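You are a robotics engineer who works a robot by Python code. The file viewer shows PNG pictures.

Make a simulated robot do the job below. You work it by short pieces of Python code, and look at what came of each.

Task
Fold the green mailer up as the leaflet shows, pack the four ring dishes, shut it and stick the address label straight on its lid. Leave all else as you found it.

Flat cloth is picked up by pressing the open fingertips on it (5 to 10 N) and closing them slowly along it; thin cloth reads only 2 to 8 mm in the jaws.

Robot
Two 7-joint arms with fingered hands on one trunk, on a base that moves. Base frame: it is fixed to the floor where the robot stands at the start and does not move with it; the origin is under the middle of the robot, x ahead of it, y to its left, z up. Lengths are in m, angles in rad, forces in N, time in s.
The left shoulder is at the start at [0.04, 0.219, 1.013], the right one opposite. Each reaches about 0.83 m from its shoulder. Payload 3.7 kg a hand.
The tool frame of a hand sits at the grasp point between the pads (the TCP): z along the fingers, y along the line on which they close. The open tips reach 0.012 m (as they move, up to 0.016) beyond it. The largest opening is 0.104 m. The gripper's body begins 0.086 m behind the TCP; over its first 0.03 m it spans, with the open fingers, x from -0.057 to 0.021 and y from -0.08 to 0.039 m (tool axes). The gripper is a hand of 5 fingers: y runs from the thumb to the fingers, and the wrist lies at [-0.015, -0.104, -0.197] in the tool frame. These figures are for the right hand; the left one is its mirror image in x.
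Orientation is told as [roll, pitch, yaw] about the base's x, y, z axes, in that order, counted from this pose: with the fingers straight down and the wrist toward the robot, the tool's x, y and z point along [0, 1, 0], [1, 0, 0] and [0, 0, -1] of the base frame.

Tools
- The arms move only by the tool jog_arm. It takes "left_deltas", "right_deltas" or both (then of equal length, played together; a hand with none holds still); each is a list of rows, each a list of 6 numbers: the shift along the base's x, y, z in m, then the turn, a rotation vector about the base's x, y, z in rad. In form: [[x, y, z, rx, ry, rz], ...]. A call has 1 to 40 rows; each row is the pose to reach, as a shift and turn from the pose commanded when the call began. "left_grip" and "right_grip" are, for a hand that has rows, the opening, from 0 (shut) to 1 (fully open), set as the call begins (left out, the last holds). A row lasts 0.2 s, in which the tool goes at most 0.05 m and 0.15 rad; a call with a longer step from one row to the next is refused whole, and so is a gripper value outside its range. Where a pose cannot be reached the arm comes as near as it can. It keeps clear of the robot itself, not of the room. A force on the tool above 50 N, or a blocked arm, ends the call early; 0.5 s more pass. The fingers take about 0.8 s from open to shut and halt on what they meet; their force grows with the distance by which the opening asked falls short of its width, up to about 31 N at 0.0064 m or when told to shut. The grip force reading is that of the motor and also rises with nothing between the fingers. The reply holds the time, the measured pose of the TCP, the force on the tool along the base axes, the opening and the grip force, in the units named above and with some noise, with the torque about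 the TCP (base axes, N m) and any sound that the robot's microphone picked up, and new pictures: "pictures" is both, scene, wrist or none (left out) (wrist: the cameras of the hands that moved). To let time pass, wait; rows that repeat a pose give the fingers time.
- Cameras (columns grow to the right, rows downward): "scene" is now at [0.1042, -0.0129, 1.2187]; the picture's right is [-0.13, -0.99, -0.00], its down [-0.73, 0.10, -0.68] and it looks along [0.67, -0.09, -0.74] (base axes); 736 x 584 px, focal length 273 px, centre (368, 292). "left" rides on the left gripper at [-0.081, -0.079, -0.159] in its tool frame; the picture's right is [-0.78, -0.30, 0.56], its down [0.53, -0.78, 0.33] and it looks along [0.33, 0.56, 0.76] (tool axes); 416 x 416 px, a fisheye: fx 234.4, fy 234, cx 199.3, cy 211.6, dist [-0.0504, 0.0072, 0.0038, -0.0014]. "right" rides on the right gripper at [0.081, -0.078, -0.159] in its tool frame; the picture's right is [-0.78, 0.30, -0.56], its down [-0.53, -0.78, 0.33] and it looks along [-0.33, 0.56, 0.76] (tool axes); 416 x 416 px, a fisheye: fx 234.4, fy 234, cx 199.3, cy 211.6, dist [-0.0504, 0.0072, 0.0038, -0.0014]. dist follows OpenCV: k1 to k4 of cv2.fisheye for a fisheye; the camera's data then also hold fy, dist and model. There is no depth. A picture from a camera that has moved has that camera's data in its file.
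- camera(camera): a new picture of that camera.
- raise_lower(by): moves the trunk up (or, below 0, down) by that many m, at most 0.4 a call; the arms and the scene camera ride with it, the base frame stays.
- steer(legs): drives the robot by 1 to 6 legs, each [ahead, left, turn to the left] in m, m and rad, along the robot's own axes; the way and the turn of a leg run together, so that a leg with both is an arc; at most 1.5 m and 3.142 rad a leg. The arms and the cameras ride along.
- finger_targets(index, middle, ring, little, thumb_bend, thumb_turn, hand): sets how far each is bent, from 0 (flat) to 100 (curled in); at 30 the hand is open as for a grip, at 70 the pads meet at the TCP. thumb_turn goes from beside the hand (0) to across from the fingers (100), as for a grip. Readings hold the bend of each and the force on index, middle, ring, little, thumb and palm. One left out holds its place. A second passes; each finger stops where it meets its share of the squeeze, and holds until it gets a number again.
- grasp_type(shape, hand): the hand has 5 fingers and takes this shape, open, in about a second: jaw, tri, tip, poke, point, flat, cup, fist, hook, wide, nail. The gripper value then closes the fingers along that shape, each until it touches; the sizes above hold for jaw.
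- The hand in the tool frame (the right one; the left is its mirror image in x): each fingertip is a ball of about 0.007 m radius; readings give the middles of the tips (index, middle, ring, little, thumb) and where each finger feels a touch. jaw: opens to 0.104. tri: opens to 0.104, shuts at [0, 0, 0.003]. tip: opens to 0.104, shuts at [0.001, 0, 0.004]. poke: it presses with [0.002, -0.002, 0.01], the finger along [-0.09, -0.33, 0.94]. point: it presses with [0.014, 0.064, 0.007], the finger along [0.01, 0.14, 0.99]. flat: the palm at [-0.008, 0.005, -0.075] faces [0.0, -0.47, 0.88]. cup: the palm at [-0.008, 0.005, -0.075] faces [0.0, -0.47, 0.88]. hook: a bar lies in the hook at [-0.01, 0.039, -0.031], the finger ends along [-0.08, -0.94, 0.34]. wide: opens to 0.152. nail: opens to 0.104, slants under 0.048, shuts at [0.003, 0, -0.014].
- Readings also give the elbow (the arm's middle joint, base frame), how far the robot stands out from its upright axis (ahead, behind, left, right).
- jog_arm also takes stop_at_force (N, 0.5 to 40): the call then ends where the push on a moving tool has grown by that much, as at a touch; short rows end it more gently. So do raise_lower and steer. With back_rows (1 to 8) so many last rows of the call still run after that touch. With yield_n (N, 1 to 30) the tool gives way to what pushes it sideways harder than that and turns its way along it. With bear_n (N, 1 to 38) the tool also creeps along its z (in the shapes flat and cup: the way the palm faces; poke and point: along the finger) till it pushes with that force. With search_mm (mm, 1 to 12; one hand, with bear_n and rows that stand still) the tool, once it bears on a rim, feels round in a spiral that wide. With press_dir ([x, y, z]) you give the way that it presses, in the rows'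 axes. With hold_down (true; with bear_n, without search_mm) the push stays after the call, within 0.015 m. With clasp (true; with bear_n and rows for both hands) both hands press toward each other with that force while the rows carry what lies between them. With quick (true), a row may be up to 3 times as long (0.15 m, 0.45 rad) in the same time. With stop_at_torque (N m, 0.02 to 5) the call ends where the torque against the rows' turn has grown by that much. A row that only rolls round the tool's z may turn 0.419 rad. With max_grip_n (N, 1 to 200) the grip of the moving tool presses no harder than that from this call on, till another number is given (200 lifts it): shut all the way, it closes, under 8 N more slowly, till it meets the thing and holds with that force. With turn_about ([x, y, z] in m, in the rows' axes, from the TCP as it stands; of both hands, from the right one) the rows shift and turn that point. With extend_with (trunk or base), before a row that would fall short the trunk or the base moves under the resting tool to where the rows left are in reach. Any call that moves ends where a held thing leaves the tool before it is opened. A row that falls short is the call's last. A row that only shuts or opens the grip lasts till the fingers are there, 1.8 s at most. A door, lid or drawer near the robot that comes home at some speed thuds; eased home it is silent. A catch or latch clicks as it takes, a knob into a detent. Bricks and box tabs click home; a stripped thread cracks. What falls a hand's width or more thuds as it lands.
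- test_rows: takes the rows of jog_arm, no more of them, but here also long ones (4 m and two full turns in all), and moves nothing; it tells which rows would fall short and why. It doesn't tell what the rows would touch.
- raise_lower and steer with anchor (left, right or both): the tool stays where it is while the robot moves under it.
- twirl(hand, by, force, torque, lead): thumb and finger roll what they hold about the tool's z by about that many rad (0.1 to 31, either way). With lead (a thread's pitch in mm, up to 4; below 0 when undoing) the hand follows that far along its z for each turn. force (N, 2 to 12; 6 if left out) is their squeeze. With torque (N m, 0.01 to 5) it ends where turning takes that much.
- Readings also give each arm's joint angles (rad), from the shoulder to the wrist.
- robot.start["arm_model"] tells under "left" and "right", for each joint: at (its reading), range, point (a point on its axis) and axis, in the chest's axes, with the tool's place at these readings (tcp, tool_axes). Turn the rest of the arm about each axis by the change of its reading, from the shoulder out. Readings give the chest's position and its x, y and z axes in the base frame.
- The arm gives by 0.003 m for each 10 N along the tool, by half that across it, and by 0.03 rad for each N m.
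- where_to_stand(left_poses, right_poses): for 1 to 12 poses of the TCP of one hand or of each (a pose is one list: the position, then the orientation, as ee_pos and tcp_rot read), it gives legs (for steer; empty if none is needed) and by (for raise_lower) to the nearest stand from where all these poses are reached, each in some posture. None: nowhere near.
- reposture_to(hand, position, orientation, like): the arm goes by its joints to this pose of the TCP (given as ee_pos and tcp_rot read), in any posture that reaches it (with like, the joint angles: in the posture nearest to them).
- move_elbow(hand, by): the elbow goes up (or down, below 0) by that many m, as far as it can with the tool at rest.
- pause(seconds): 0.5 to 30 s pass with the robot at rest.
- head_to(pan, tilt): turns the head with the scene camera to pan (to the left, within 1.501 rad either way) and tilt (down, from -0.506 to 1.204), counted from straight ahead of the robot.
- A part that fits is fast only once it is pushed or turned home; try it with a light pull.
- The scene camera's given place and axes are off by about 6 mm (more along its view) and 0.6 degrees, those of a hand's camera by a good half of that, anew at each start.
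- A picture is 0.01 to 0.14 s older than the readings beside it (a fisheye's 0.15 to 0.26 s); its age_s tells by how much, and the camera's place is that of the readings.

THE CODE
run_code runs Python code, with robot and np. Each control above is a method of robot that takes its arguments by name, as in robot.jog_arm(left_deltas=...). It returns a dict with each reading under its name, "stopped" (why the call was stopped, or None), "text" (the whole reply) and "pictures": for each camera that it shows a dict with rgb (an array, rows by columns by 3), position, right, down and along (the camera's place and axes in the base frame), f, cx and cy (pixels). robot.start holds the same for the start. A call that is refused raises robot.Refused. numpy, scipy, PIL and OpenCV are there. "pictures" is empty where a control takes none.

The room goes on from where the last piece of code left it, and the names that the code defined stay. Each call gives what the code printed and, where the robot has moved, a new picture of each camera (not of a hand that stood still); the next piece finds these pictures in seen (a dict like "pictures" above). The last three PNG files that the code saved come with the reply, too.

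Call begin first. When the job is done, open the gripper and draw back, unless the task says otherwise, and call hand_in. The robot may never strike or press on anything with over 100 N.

Request:
begin()

```text
The code runs in /workdir/runs/start0.
t: 0.0
left_ee_pos: [0.5501, 0.0182, 1.086]
left_tcp_rot: [0.003, 0.002, 0.0]
left_contact_force: [0.4, -0.7, 0.1]
left_torque: [-0.02, -0.03, 0.02]
left_gripper_width: 0.1037
left_gripper_force: 0.0
left_shape: jaw
left_bend: [30.0, 30.0, 30.0, 30.0, 30.0, 97.0]
left_finger forces: [0.1, 0.1, 0.1, 0.1, 0.0, 0.1]
left_fingertips: [[-0.006, 0.0583, 0.003], [0.0112, 0.0587, 0.0043], [0.0284, 0.0604, -0.0003], [0.0434, 0.0578, -0.0195], [0.0003, -0.0594, 0.0019]]
left_joint angles: [2.012, 0.208, -1.318, 1.23, -1.831, 1.698, -2.161]
left_elbow: [0.3235, 0.266, 1.1491]
right_ee_pos: [0.3522, -0.3452, 1.0763]
right_tcp_rot: [0.001, 0.0, -0.001]
right_contact_force: [-0.3, 0.2, 0.0]
right_torque: [0.0, 0.01, 0.01]
right_gripper_width: 0.1035
right_gripper_force: 0.0
right_shape: jaw
right_bend: [30.0, 30.0, 30.0, 30.0, 30.0, 97.0]
right_finger forces: [0.0, 0.0, 0.0, 0.0, 0.0, 0.0]
right_fingertips: [[0.0062, 0.0574, 0.0035], [-0.0121, 0.0591, 0.0031], [-0.0273, 0.0582, -0.0005], [-0.0432, 0.0578, -0.0189], [-0.0005, -0.0585, 0.0027]]
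right_joint angles: [1.724, 1.239, -0.684, 2.012, -1.536, 2.012, -2.431]
right_elbow: [0.1489, -0.5148, 1.0433]
trunk travel left (down, up): [-0.25, 0.221]
robot x, y, heading: [0.0026, 0.0015, -0.001]
stands out: [0.627, 0.419, 0.337, 0.592]
chest position: [0.0011, -0.0015, 1.0131]
chest axes: [[1.0, 0.0, -0.0012], [0.0, 1.0, 0.0016], [0.0012, -0.0016, 1.0]]
head pan, tilt: [-0.131, 0.827]
at 0 s; pictures: scene, right, left
```

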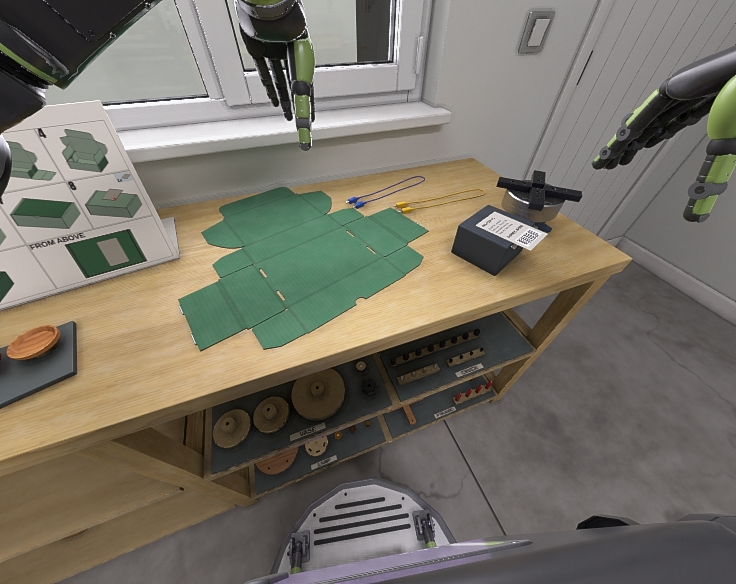

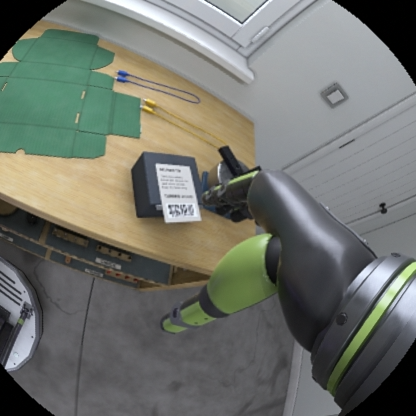

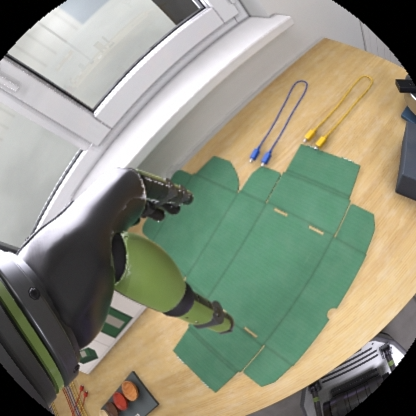

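```python
import numpy as np, cv2, json, os
from PIL import Image
print(os.getcwd(), os.listdir('.'))
s=robot.start
for k,v in s.items():
    if k in('pictures','text'): continue
    print(k, v)
for k,p in s['pictures'].items():
    print(k,{a:(b if a!='rgb' else b.shape) for a,b in p.items()})
im=Image.fromarray(s['pictures']['scene']['rgb']).resize((1472,1168),Image.LANCZOS); im.save('a.png')
```

```text
/workdir/runs/start0 ['now.json', '.link', '.new', '.mark', '.shown', 'printed.txt', 'pics']
stopped None
t 0.0
left_ee_pos [0.5501, 0.0182, 1.086]
left_tcp_rot [0.003, 0.002, 0.0]
left_contact_force [0.4, -0.7, 0.1]
left_torque [-0.02, -0.03, 0.02]
left_gripper_width 0.1037
left_gripper_force 0.0
left_shape jaw
left_bend [30.0, 30.0, 30.0, 30.0, 30.0, 97.0]
left_finger forces [0.1, 0.1, 0.1, 0.1, 0.0, 0.1]
left_fingertips [[-0.006, 0.0583, 0.003], [0.0112, 0.0587, 0.0043], [0.0284, 0.0604, -0.0003], [0.0434, 0.0578, -0.0195], [0.0003, -0.0594, 0.0019]]
left_joint angles [2.012, 0.208, -1.318, 1.23, -1.831, 1.698, -2.161]
left_elbow [0.3235, 0.266, 1.1491]
right_ee_pos [0.3522, -0.3452, 1.0763]
right_tcp_rot [0.001, 0.0, -0.001]
right_contact_force [-0.3, 0.2, 0.0]
right_torque [0.0, 0.01, 0.01]
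right_gripper_width 0.1035
right_gripper_force 0.0
right_shape jaw
right_bend [30.0, 30.0, 30.0, 30.0, 30.0, 97.0]
right_finger forces [0.0, 0.0, 0.0, 0.0, 0.0, 0.0]
right_fingertips [[0.0062, 0.0574, 0.0035], [-0.0121, 0.0591, 0.0031], [-0.0273, 0.0582, -0.0005], [-0.0432, 0.0578, -0.0189], [-0.0005, -0.0585, 0.0027]]
right_joint angles [1.724, 1.239, -0.684, 2.012, -1.536, 2.012, -2.431]
right_elbow [0.1489, -0.5148, 1.0433]
trunk travel left (down, up) [-0.25, 0.221]
robot x, y, heading [0.0026, 0.0015, -0.001]
stands out [0.627, 0.419, 0.337, 0.592]
chest position [0.0011, -0.0015, 1.0131]
chest axes [[1.0, 0.0, -0.0012], [0.0, 1.0, 0.0016], [0.0012, -0.0016, 1.0]]
head pan, tilt [-0.131, 0.827]
arm_model {'left': {'at': [2.01289, 0.20839, -1.3179, 1.23133, -1.83033, 1.69751, -2.16037], 'range': [[-1.15192, 2.96706], [-0.40143, 2.56563], [-2.56563, 2.56563], [0.03491, 2.51327], [-2.86234, 2.86234], [-2.00713, 2.00713], [-3.00197, 3.00197]], 'point': [[0.0388, 0.1523, 0.0004], [0.0388, 0.2208, 0.0003], [0.1229, 0.2406, 0.0402], [0.3206, 0.2677, 0.1395], [0.3708, 0.2008, 0.1862], [0.4433, 0.0368, 0.2728], [0.4764, 0.0367, 0.2289]], 'axis': [[0.0, -1.0, 0.0016], [-0.4289, 0.0015, 0.9033], [-0.8838, -0.2077, -0.4193], [0.4621, -0.2462, -0.852], [-0.3638, 0.8235, -0.4353], [0.6631, 0.5572, 0.4998], [-0.6029, 0.002, 0.7978]], 'slides': [False, False, False, False, False, False, False], 'tcp': [0.548, 0.0214, 0.0758], 'tool_axes': [[0.0001, 1.0, -0.0024], [1.0, -0.0001, 0.0014], [0.0014, -0.0024, -1.0]]}, 'right': {'at': [1.72439, 1.23988, -0.68487, 2.01306, -1.53589, 2.01202, -2.43072], 'range': [[-1.15192, 2.96706], [-0.40143, 2.56563], [-2.56563, 2.56563], [0.03491, 2.51327], [-2.86234, 2.86234], [-2.00713, 2.00713], [-3.00197, 3.00197]], 'point': [[0.0388, -0.1489, 0.0009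], [0.0388, -0.2175, 0.001], [0.0693, -0.3075, 0.0059], [0.15, -0.5133, 0.0345], [0.1869, -0.4732, 0.1133], [0.2445, -0.3554, 0.2632], [0.2776, -0.3555, 0.2193]], 'axis': [[0.0, -1.0, 0.0016], [0.1542, -0.0016, -0.988], [0.321, -0.9457, 0.0517], [-0.8213, -0.2508, 0.5125], [0.2889, 0.5917, 0.7526], [-0.5204, 0.7569, -0.3953], [0.6033, -0.0018, -0.7975]], 'slides': [False, False, False, False, False, False, False], 'tcp': [0.3493, -0.3408, 0.0661], 'tool_axes': [[0.0, 1.0, -0.0022], [1.0, 0.0, 0.0019], [0.0019, -0.0022, -1.0]]}}
scene {'position': array([ 0.1042, -0.0129,  1.2187]), 'right': array([-0.1307, -0.9914, -0.0015]), 'down': array([-0.7302,  0.0972, -0.6763]), 'along': array([ 0.6706, -0.0873, -0.7366]), 'f': 273.1, 'cx': 368.0, 'cy': 292.0, 'age_s': 0.031, 'rgb': (584, 736, 3)}
right {'position': array([ 0.2734, -0.2629,  1.2356]), 'right': array([ 0.2975, -0.7759,  0.5564]), 'down': array([-0.7768, -0.5354, -0.3314]), 'along': array([ 0.5551, -0.3336, -0.762 ]), 'f': 234.4, 'cx': 199.3, 'cy': 211.6, 'fy': 234.0, 'dist': array([-0.0504,  0.0072,  0.0038, -0.0014]), 'model': 'fisheye', 'age_s': 0.217, 'rgb': (416, 416, 3)}
left {'position': array([ 0.4711, -0.0651,  1.2444]), 'right': array([-0.2969, -0.7751, -0.5578]), 'down': array([-0.7764,  0.536 , -0.3314]), 'along': array([ 0.5559,  0.3347, -0.7609]), 'f': 234.4, 'cx': 199.3, 'cy': 211.6, 'fy': 234.0, 'dist': array([-0.0504,  0.0072,  0.0038, -0.0014]), 'model': 'fisheye', 'age_s': 0.192, 'rgb': (416, 416, 3)}
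at 0 s; pictures: a.png
```

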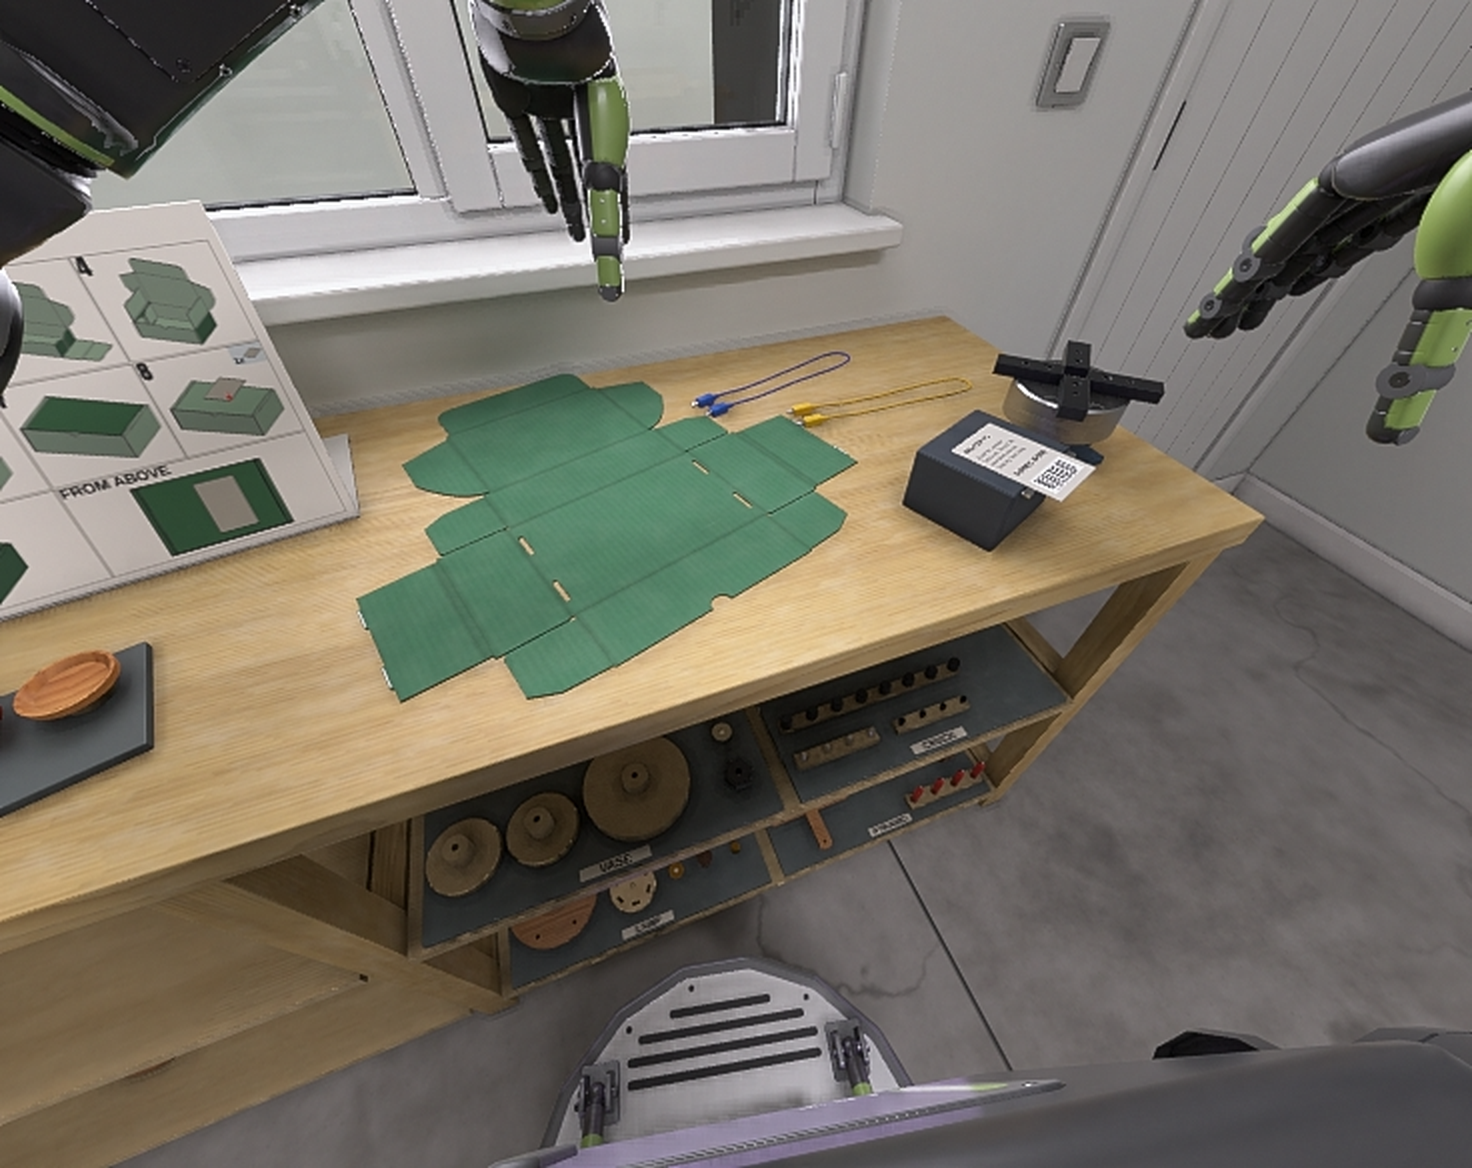

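```python
import numpy as np, cv2, time
from PIL import Image, ImageDraw
from scipy.spatial.transform import Rotation as Rot
np.set_printoptions(precision=4, suppress=True, linewidth=160)
R0=np.array([[0,1,0],[1,0,0],[0,0,-1.]]).T
def rpy2R(rpy): return Rot.from_euler('xyz',rpy).as_matrix()@R0
def R2rpy(R): return Rot.from_matrix(R@R0.T).as_euler('xyz')
ST=dict(robot.start)
def upd(r):
    for k,v in r.items():
        if k!='pictures': ST[k]=v
    return r
def ray(p,u,v):
    if p.get('model')=='fisheye':
        K=np.array([[p['f'],0,p['cx']],[0,p['fy'],p['cy']],[0,0,1.]])
        x=(u-p['cx'])/p['f']; y=(v-p['cy'])/p['fy']
        td=np.hypot(x,y); k=p['dist']; t=td
        for i in range(20):
            t=td/(1+k[0]*t**2+k[1]*t**4+k[2]*t**6+k[3]*t**8)
        s=np.sin(t)/max(td,1e-9)
        d=p['right']*x*s+p['down']*y*s+p['along']*np.cos(t)
    else:
        d=p['right']*(u-p['cx'])/p['f']+p['down']*(v-p['cy'])/p['f']+p['along']
    return d/np.linalg.norm(d)
def onz(p,u,v,z):
    d=ray(p,u,v); return p['position']+d*(z-p['position'][2])/d[2]
def proj(p,X):
    X=np.asarray(X,float); d=X-p['position']
    x=d@p['right']; y=d@p['down']; z=d@p['along']
    if p.get('model')=='fisheye':
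        r=np.hypot(x,y); t=np.arctan2(r,z); k=p['dist']
        td=t*(1+k[0]*t**2+k[1]*t**4+k[2]*t**6+k[3]*t**8)
        s=td/np.maximum(r,1e-9)
        return np.stack([p['cx']+p['f']*x*s,p['cy']+p['fy']*y*s],-1)
    return np.stack([p['cx']+p['f']*x/z,p['cy']+p['f']*y/z],-1)
def tri(obs):
    A=np.zeros((3,3));b=np.zeros(3)
    for p,u,v in obs:
        d=ray(p,u,v);M=np.eye(3)-np.outer(d,d);A+=M;b+=M@p['position']
    X=np.linalg.solve(A,b)
    return X,[np.round(proj(p,X)-[u,v],1) for p,u,v in obs]
def crop(p,x0,y0,x1,y1,s=4,name='a.png',grid=0):
    im=Image.fromarray(p['rgb']).crop((x0,y0,x1,y1)).resize((int((x1-x0)*s),int((y1-y0)*s)),Image.BICUBIC)
    if grid:
        d=ImageDraw.Draw(im)
        for x in range((x0//grid+1)*grid,x1,grid):
            X=(x-x0+.5)*s; d.line([X,0,X,8],fill=(255,0,0)); d.text((X+2,8),str(x),fill=(255,0,0))
        for y in range((y0//grid+1)*grid,y1,grid):
            Y=(y-y0+.5)*s; d.line([0,Y,8,Y],fill=(255,0,0)); d.text((10,Y-5),str(y),fill=(255,0,0))
    im.save(name); return im
P0=robot.start['pictures']
r=upd(robot.head_to(pan=0.6,tilt=0.7))
P1=r['pictures']['scene']
crop(P1,0,0,736,584,2)
print(r.keys())
```

```text
dict_keys(['stopped', 'text', 't', 'left_ee_pos', 'left_tcp_rot', 'left_contact_force', 'left_torque', 'left_gripper_width', 'left_gripper_force', 'left_shape', 'left_bend', 'left_finger forces', 'left_fingertips', 'left_joint angles', 'left_elbow', 'right_ee_pos', 'right_tcp_rot', 'right_contact_force', 'right_torque', 'right_gripper_width', 'right_gripper_force', 'right_shape', 'right_bend', 'right_finger forces', 'right_fingertips', 'right_joint angles', 'right_elbow', 'trunk travel left (down, up)', 'robot x, y, heading', 'stands out', 'chest position', 'chest axes', 'head pan, tilt', 'pictures'])
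at 1 s; pictures: scene, a.png
```

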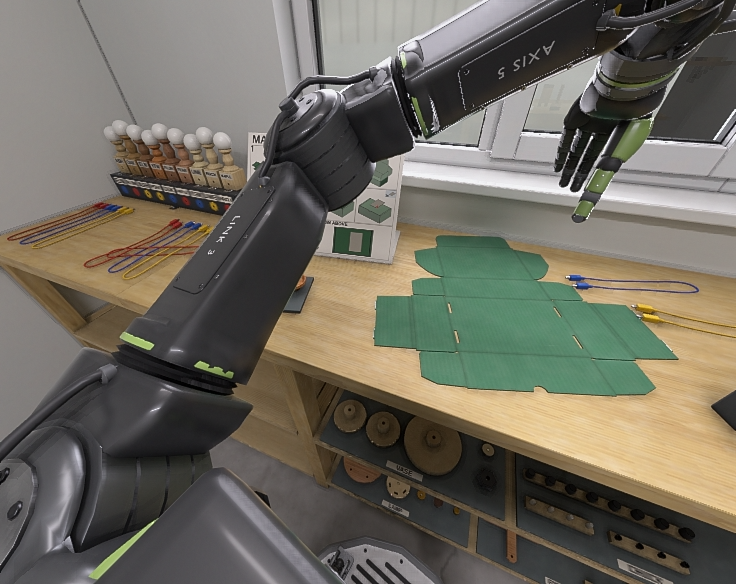

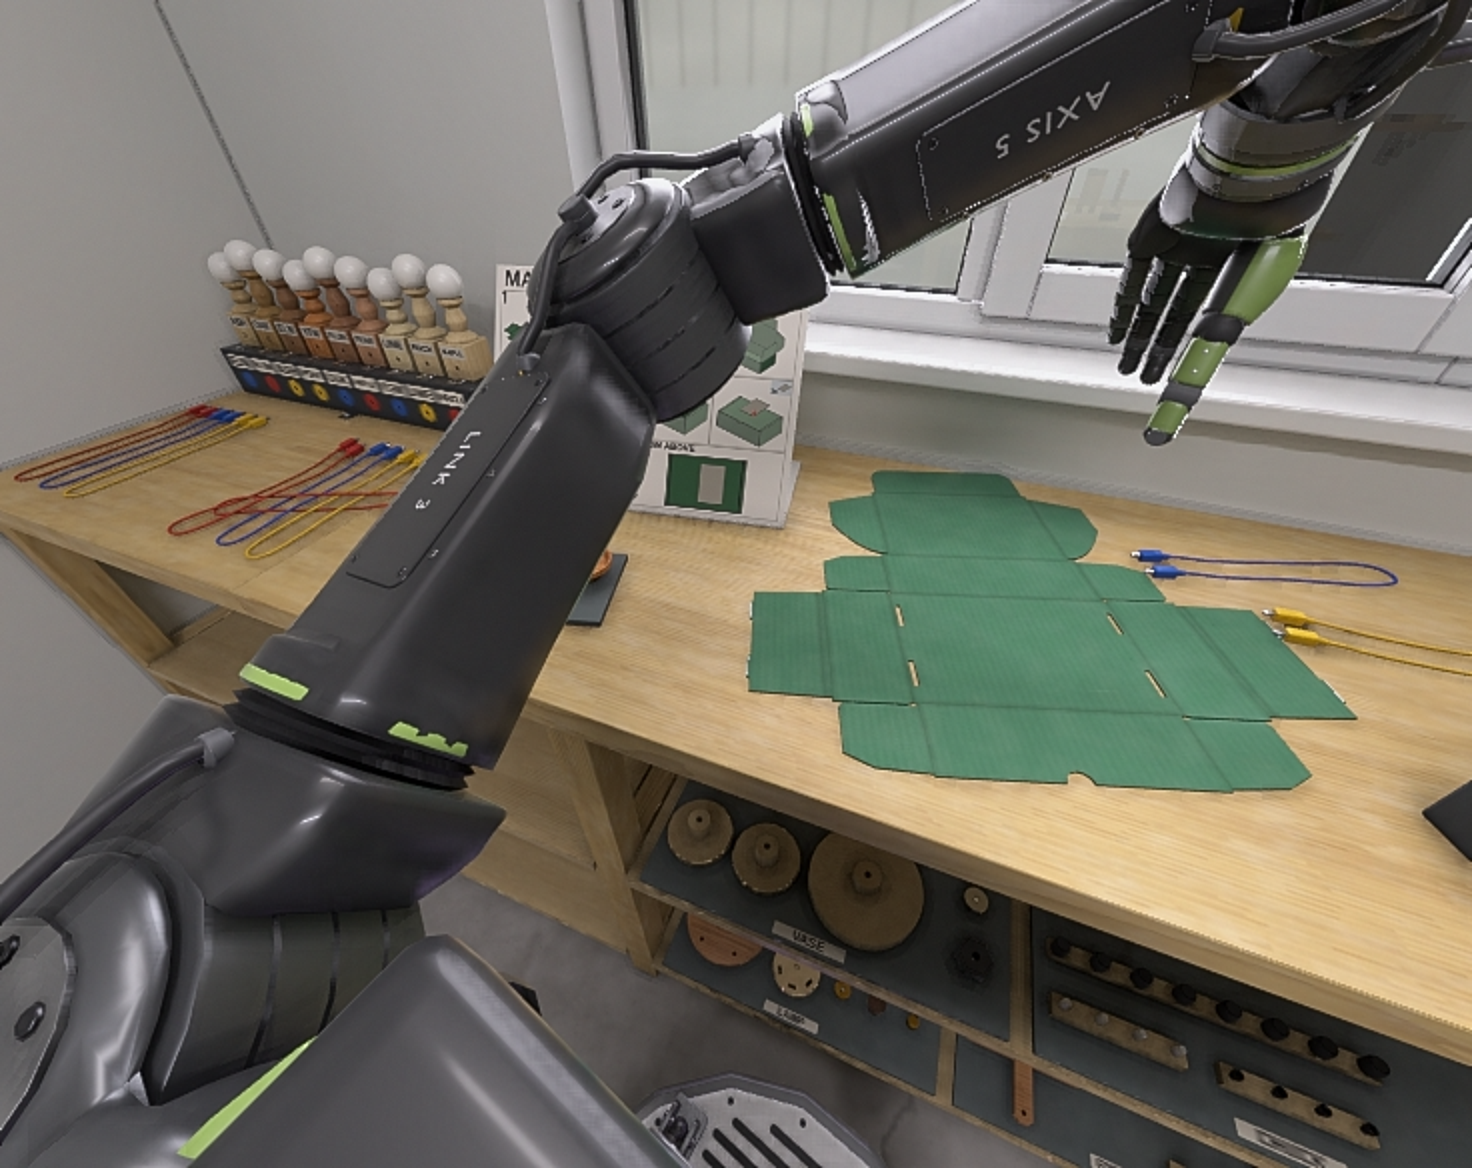

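```python
crop(P0['scene'],160,170,450,360,5,'a.png',20)
crop(P0['left'],130,130,400,410,4,'b.png',20)
crop(P0['right'],0,10,260,240,4,'c.png',20)
```

```text
at 1 s; pictures: a.png, b.png, c.png
```

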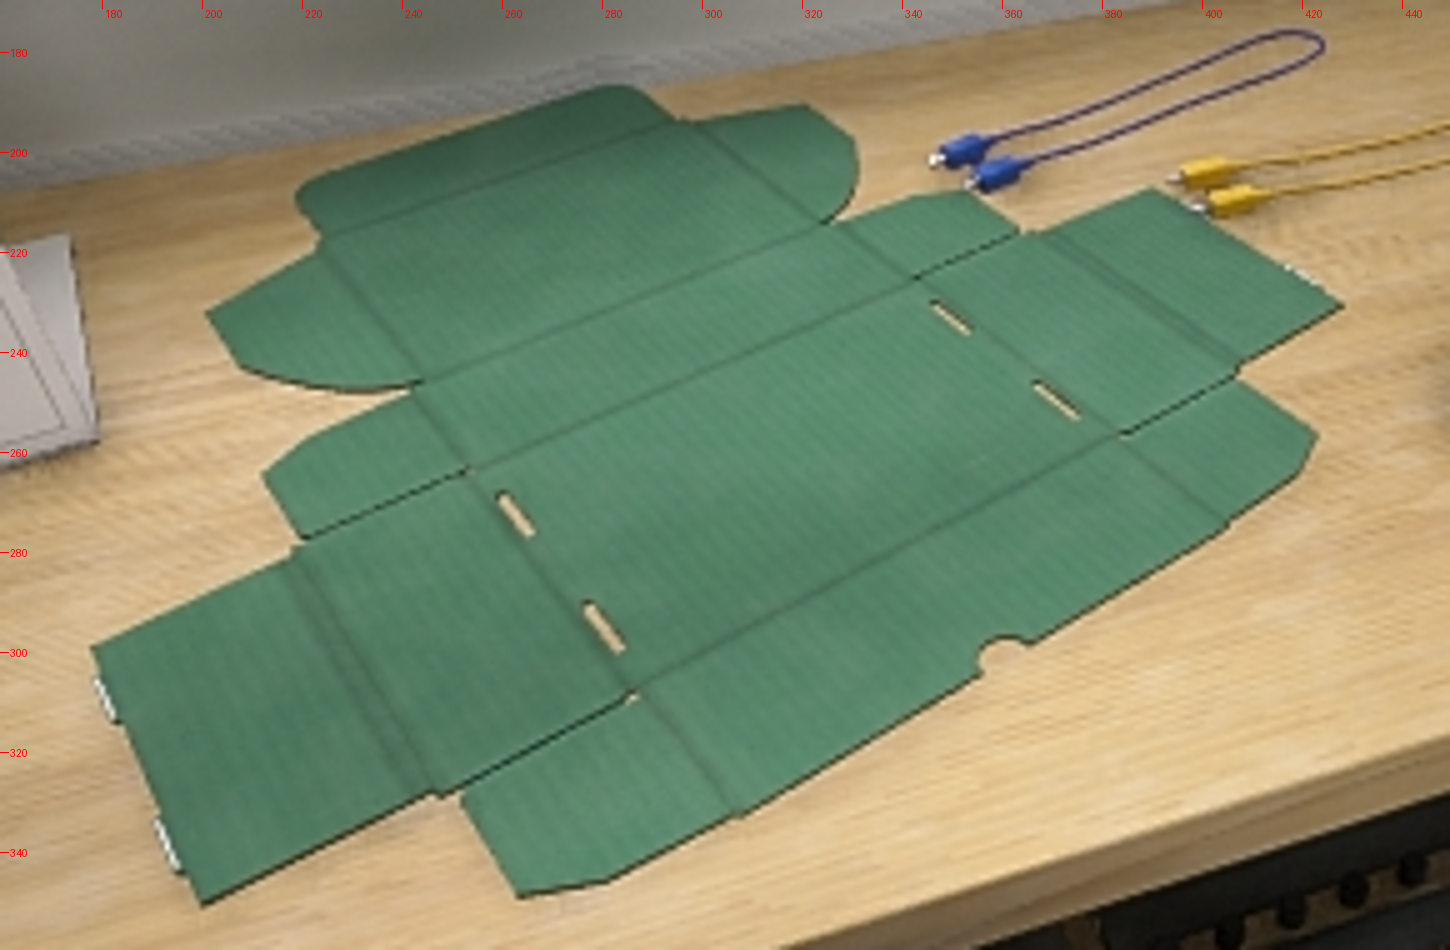

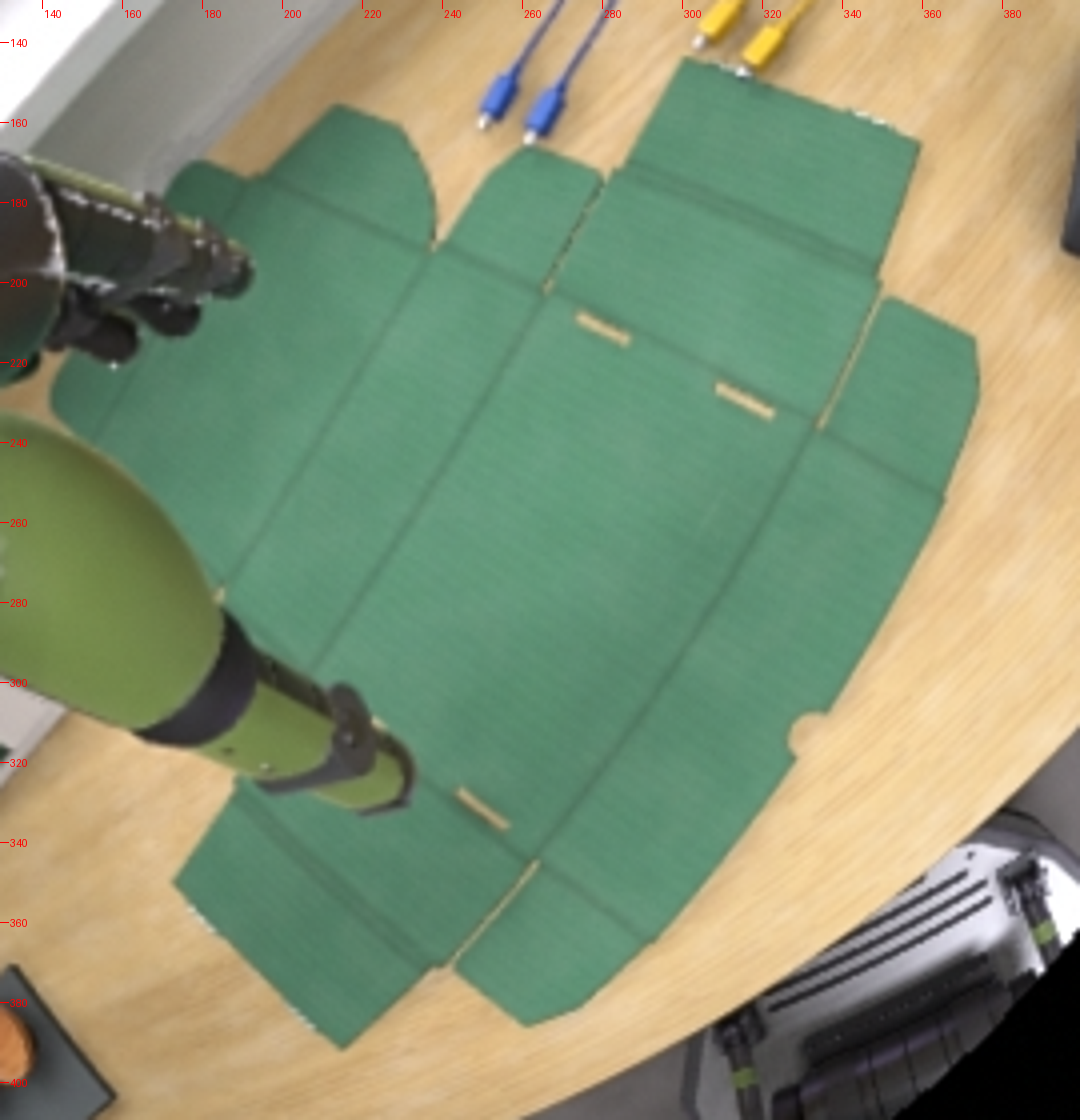

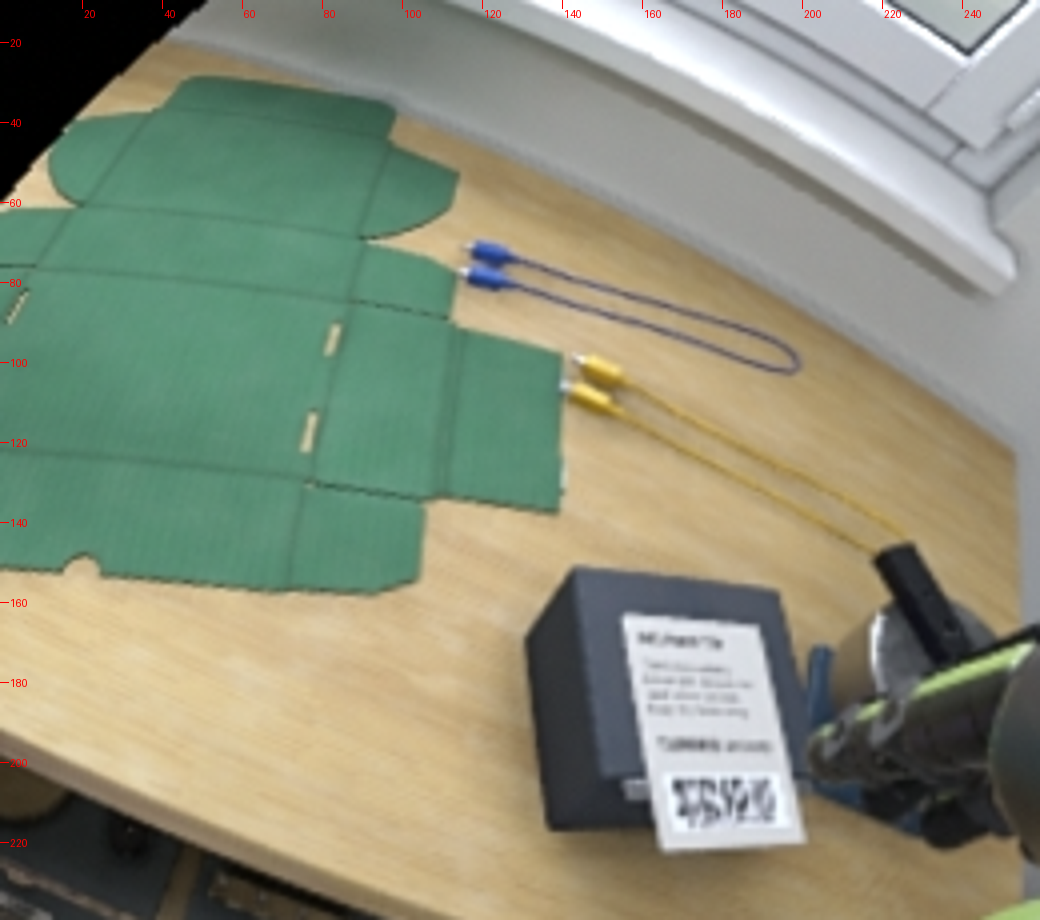

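```python
def c2(x0,y0,s): return lambda X,Y:(x0+X/s-.5,y0+Y/s-.5)
A=c2(160,170,5);B=c2(130,130,4);C=c2(0,10,4)
pts={'slotRback':((951,317),(604,329),(333,339)),'slotRfront':((1057,400),(745,400),(309,431)),'slotLfront':((604,626),(483,809),None),
'Rflap front':((1344,305),(921,144),(559,514)),'Rflap back':((1153,187),(685,57),(562,354)),'Lflap front':((203,906),(342,1050),None),'Lflap back':((91,648),(173,881),None),
'earFR':((1319,436),(976,338),(421,581)),'earFL':((519,897),(528,1027),None),'lidRear':((806,104),(336,103),(459,173)),'notch':((1000,636),(795,720),(85,553))}
for k,(a,b,c) in pts.items():
    o=[(P0['scene'],*A(*a)),(P0['left'],*B(*b))]
    if c:o.append((P0['right'],*C(*c)))
    print(k,*tri(o))
```

```text
slotRback [ 0.6665 -0.0411  0.8228] [array([ 0. , -0.1]), array([-0.2,  0.3]), array([0.2, 0.1])]
slotRfront [ 0.5956 -0.0829  0.8237] [array([-0.4, -0.4]), array([0. , 0.4]), array([0.3, 0.4])]
slotLfront [0.4819 0.1115 0.8211] [array([-0.1, -0. ]), array([ 0.1, -0. ])]
Rflap front [ 0.6493 -0.2336  0.8243] [array([-0.4, -0.3]), array([0.2, 0.1]), array([0.2, 0.3])]
Rflap back [ 0.7725 -0.1617  0.824 ] [array([-0. , -0.4]), array([-0.2,  0.5]), array([0.2, 0.3])]
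Lflap front [0.3743 0.2348 0.8187] [array([-0.7, -0.2]), array([ 0.4, -0.1])]
Lflap back [0.499  0.3095 0.8187] [array([-0.2, -0.1]), array([ 0.1, -0. ])]
earFR [ 0.5559 -0.1954  0.8224] [array([-0.5, -0.3]), array([ 0.2, -0.1]), array([0.1, 0.4])]
earFL [0.3632 0.1302 0.8195] [array([-0.4, -0.1]), array([ 0.3, -0.1])]
lidRear [0.9021 0.0276 0.8201] [array([-0.3, -0.6]), array([0. , 0.8]), array([0.5, 0.3])]
notch [ 0.454  -0.0389  0.8256] [array([-1.5, -0.6]), array([0.8, 0.6]), array([0.8, 0.5])]
at 1 s; pictures: none, as the robot has not moved
```

```python
ZT=0.82
for n,(u,v) in dict(leafBR=(179,258),leafB=(0,307),footR=(173,217),trayR=(76,375),trayB=(75,321),benchF1=(0,460),benchF2=(631,259),benchB=(471,158),benchB2=(170,207),prn1=(451,252),prn2=(495,275)).items():
    print(n,onz(P0['scene'],u,v,ZT))
print(tri([(P0['scene'],99,100),(P1,404,156)]))
def pose(h): return np.array(ST[h+'_ee_pos'],float), rpy2R(ST[h+'_tcp_rot'])
CMD={h:pose(h) for h in('left','right')}
def sync(h=None):
    for k in ([h] if h else ['left','right']): CMD[k]=pose(k)
def mkrows(h,wps,step=0.03,astep=0.12):
    p0,Ra=CMD[h]; rows=[]; pc,Rc=p0,Ra
    for p,R in wps:
        p=pc if p is None else np.asarray(p,float); R=Rc if R is None else R
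        rv=Rot.from_matrix(R@Rc.T).as_rotvec()
        n=max(1,int(np.ceil(max(np.linalg.norm(p-pc)/step,np.linalg.norm(rv)/astep)-1e-6)))
        for i in range(1,n+1):
            pi=pc+(p-pc)*i/n; Ri=Rot.from_rotvec(rv*i/n).as_matrix()@Rc
            rows.append(list(map(float,np.r_[pi-p0,Rot.from_matrix(Ri@Ra.T).as_rotvec()])))
        pc,Rc=p,R
    return rows,(pc,Rc)
def rep(h):
    p,R=pose(h)
    print(h,'p',p,'rpy',np.array(ST[h+'_tcp_rot']),'F',ST[h+'_contact_force'],'w',ST[h+'_gripper_width'],'ff',ST[h+'_finger forces'],'err',np.round((p-CMD[h][0])*1000,1),round(float(np.linalg.norm(Rot.from_matrix(R@CMD[h][1].T).as_rotvec())),3))
def test(h,wps):
    rows,_=mkrows(h,wps,step=0.3,astep=0.8)
    r=robot.test_rows(**{h+'_deltas':rows}); print(r['text'])
print(robot.where_to_stand(left_poses=[[0.45,0.45,1.0,0,0,0]])['text'])
```

```text
leafBR [0.6257 0.3462 0.82  ]
leafB [0.5209 0.6349 0.82  ]
footR [0.8036 0.4178 0.82  ]
trayR [0.3536 0.412  0.82  ]
trayB [0.4666 0.4747 0.82  ]
benchF1 [0.2419 0.4405 0.82  ]
benchF2 [ 0.4887 -0.653   0.82  ]
benchB [ 1.0678 -0.5135  0.82  ]
benchB2 [0.858  0.4437 0.82  ]
prn1 [ 0.5653 -0.2646  0.82  ]
prn2 [ 0.48   -0.3308  0.82  ]
(array([0.5313, 0.2651, 1.123 ]), [array([-3. , 11.2]), array([ 6.2, -6.9])])
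legs: []
by: 0.0
at 1 s; pictures: scene
```

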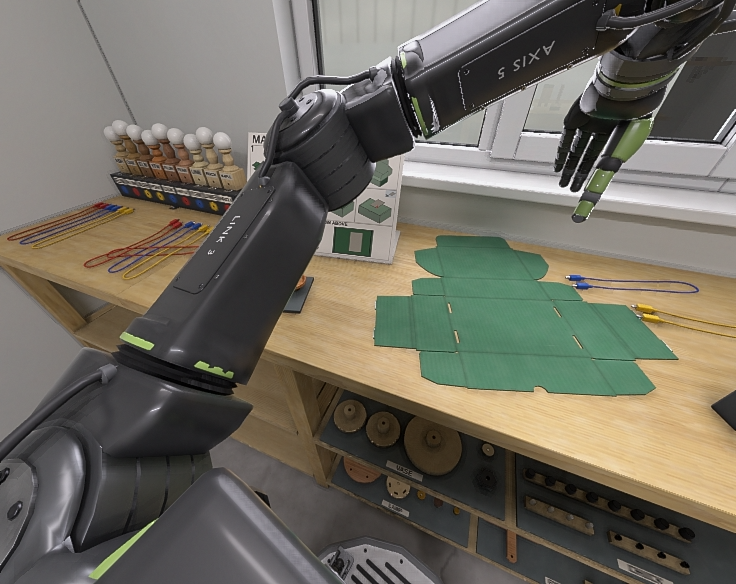

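```python
def jog(L=None,R=None,step=0.03,astep=0.12,hold=0,pics='none',quiet=False,lg=None,rg=None,**kw):
    rows={};ends={}
    for h,w in(('left',L),('right',R)):
        if w is not None: rows[h],ends[h]=mkrows(h,w,step,astep)
    n=max(len(v) for v in rows.values())+hold
    for h in rows: rows[h]+= [rows[h][-1]]*(n-len(rows[h]))
    assert n<=40,n
    a={h+'_deltas':v for h,v in rows.items()}
    if lg is not None:a['left_grip']=float(lg)
    if rg is not None:a['right_grip']=float(rg)
    if pics!='none': a['pictures']=pics
    r=upd(robot.jog_arm(**a,**kw))
    extra=[l for l in r['text'].split('\n') if l.split(':')[0] not in KNOWN]
    for h in rows:
        CMD[h]=ends[h]
        if not quiet: rep(h)
        p,Rm=pose(h)
        if r['stopped'] or 'bear_n' in kw or 'yield_n' in kw or np.linalg.norm(p-ends[h][0])>0.012 or np.linalg.norm(Rot.from_matrix(Rm@ends[h][1].T).as_rotvec())>0.1: sync(h)
    if r['stopped'] or extra: print('STOP',r['stopped'],extra)
    return r
KNOWN=set(robot.start.keys())
Rl=rpy2R([0,-0.5,0.45])
test('left',[([0.42,0.2,1.08],None),([0.40,0.5,1.06],Rl)])
```

```text
every row is in reach
left fingertips at the last pose, as now bent (base frame): [[0.449, 0.518, 1.087], [0.443, 0.534, 1.086], [0.434, 0.549, 1.09], [0.417, 0.557, 1.105], [0.354, 0.479, 1.031]]
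at 1 s; pictures: scene
```

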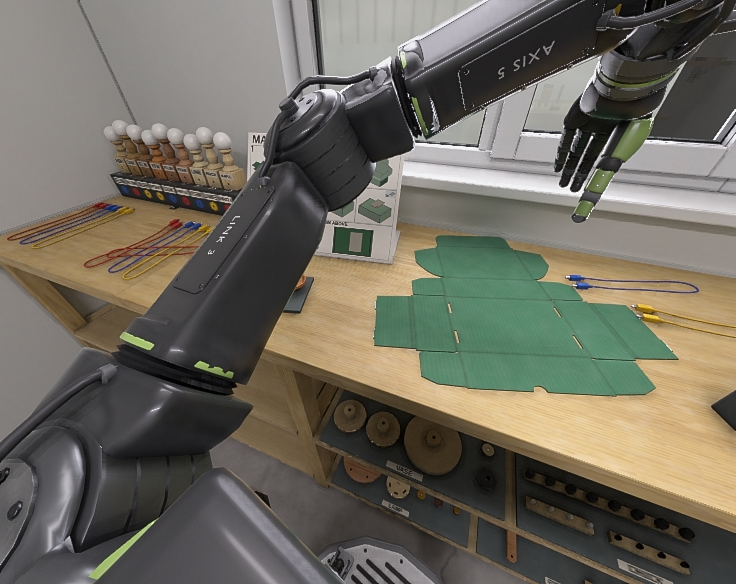

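```python
r=jog(L=[([0.42,0.2,1.08],None),([0.40,0.55,1.04],rpy2R([0,-0.5,0.6]))])
print(ST['left_elbow'],ST['left_joint angles'])
```

```text
left p [0.4003 0.5513 1.0417] rpy [-0.007 -0.503  0.602] F [0.0, -0.6, -0.3] w 0.1038 ff [0.1, 0.0, 0.0, 0.0, 0.0, 0.1] err [0.3 1.3 1.7] 0.007
STOP None ["left joints allow a turn about the tool's z of: [0.524, -0.873]"]
[0.0054, 0.5375, 1.0021] [1.93, 1.747, -1.316, 2.077, -2.203, 1.365, -2.323]
at 7 s; pictures: scene, left
```

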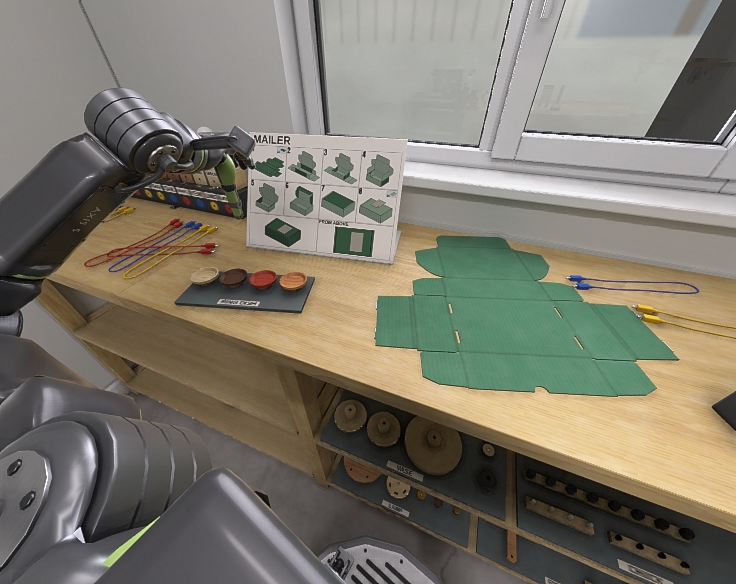

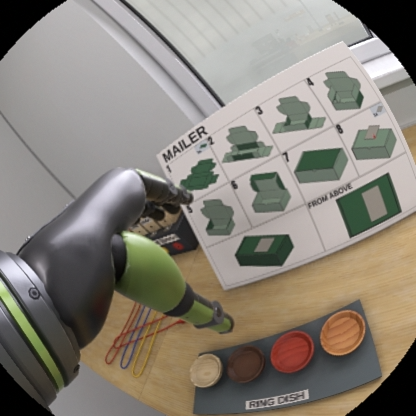

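```python
S2=seen['scene'];L2=seen['left']
cs={'TR':((407,139),(346,42)),'BL':((247,247),(223,291)),'TL':((247.5,132),(156,150)),'trayBR':((314,277),(360,301)),'trayFR':((301,311),(381,376))}
X={}
for k,(a,b) in cs.items():
    X[k],e=tri([(S2,*a),(L2,*b)]);print(k,X[k],e)
def rect(p,O,U,V,w,h,ppm):
    us,vs=np.meshgrid((np.arange(int(w*ppm))+.5)/ppm,(np.arange(int(h*ppm))+.5)/ppm)
    Xs=O+us[...,None]*U+vs[...,None]*V
    uv=proj(p,Xs.reshape(-1,3)).reshape(*us.shape,2).astype(np.float32)
    return cv2.remap(p['rgb'],uv[...,0],uv[...,1],cv2.INTER_CUBIC)
U=X['TR']-X['TL'];W=np.linalg.norm(U);U/=W;V=X['BL']-X['TL'];H=np.linalg.norm(V);V/=H;print(W,H,U@V,np.cross(U,V))
LEAF=(X['TL'],U,V,W,H)
Image.fromarray(rect(L2,*LEAF,3500)).save('a.png')
```

```text
TR [0.7495 0.3875 1.0875] [array([-0.1,  1.1]), array([-0.9, -1.1])]
BL [0.4699 0.745  0.8122] [array([-1. , -0.1]), array([ 1.1, -0.6])]
TL [0.4772 0.6064 1.1205] [array([1.1, 0.6]), array([-2. ,  0.4])]
trayBR [0.4578 0.4595 0.83  ] [array([-0.1,  0. ]), array([ 0. , -0.1])]
trayFR [0.3565 0.4038 0.8264] [array([-0.4,  0.1]), array([ 0.5, -0.5])]
0.3508809739063528 0.33812851597905236 -0.18667061508324104 [0.6074 0.7096 0.3045]
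at 7 s; pictures: a.png
```

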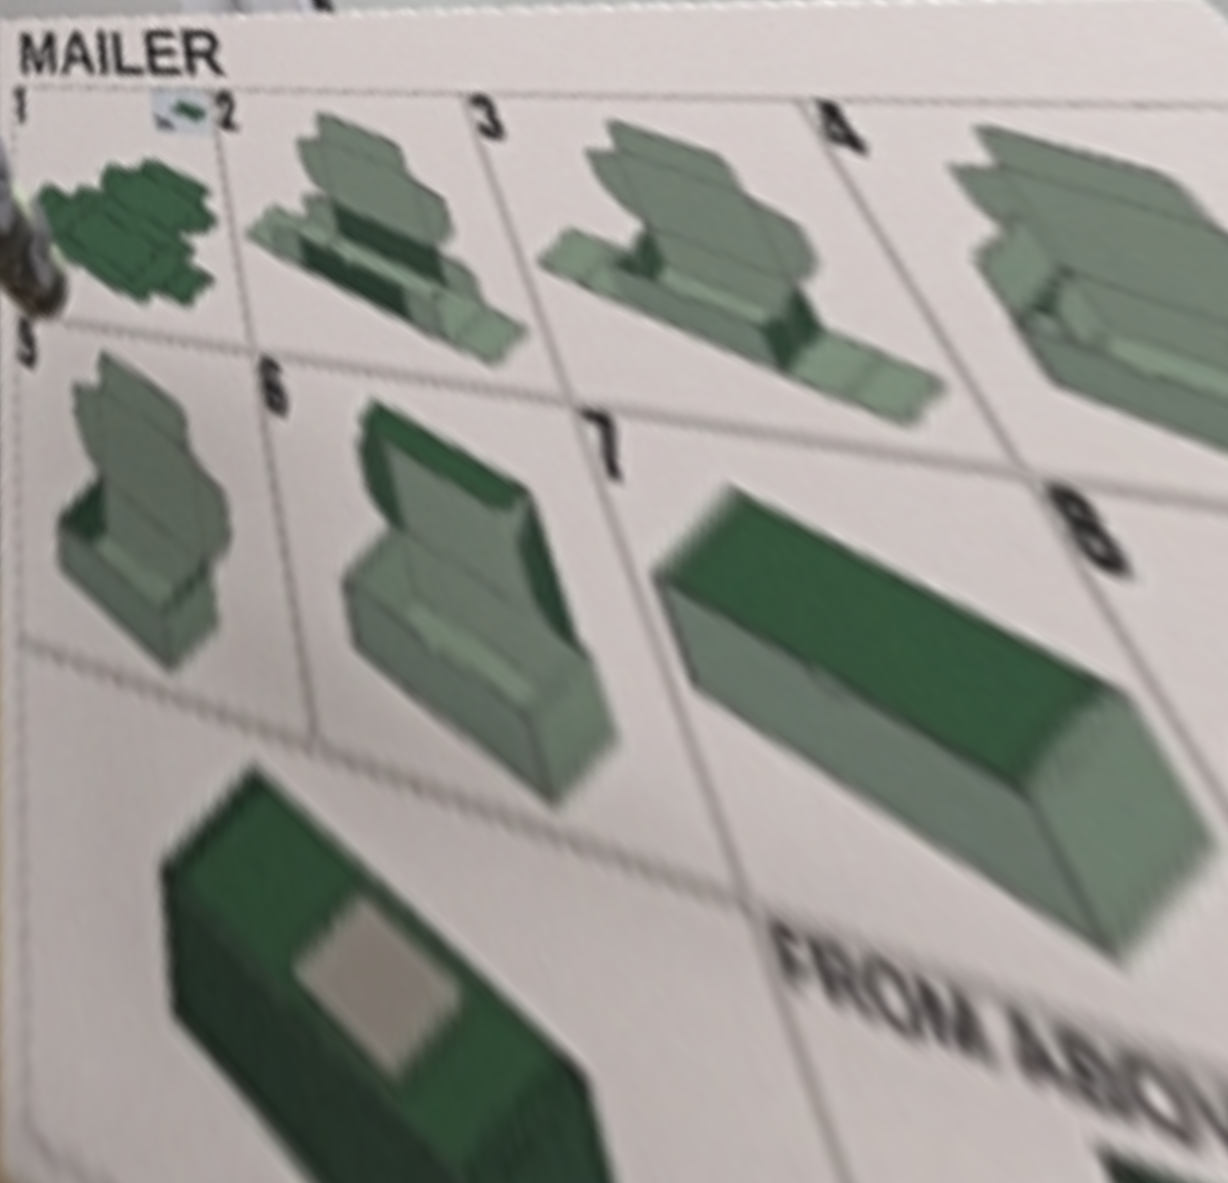

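```python
BR=np.array([0.6257,0.3462,0.82]);BL=np.array([0.478,0.742,0.82]);TR=np.array([0.7495,0.3875,1.0875])
U=BR-BL;W=np.linalg.norm(U);U/=W;V=BR-TR;V-=U*(V@U);H=np.linalg.norm(V);V/=H
LEAF=(BL-V*H,U,V,W,H);print(W,H,np.cross(U,V))
Image.fromarray(rect(L2,*LEAF,3000)).save('a.png')
upd(robot.grasp_type(shape='fist',hand='left'))
r=jog(L=[([0.50,0.60,1.02],rpy2R([0,-0.5,0.45]))],hold=2)
L3=robot.camera(camera='left')['pictures']['left']
Image.fromarray(rect(L3,*LEAF,3000)).save('b.png')
```

```text
0.4224605662070722 0.2976026210001381 [ 0.8421  0.3143 -0.4383]
left p [0.4984 0.6019 1.021 ] rpy [-0.006 -0.504  0.45 ] F [-0.5, -0.2, 0.6] w 0.0 ff [0.0, 0.1, 0.0, 0.0, 0.0, 0.0] err [-1.6  1.9  1. ] 0.007
STOP None ['left_mean force: [0.28, 0.33, 0.09]', 'right_mean force: [0.17, -0.41, -0.05]', "left joints allow a turn about the tool's z of: [0.175, -2.618]"]
at 10 s; pictures: scene, left, a.png, b.png
```

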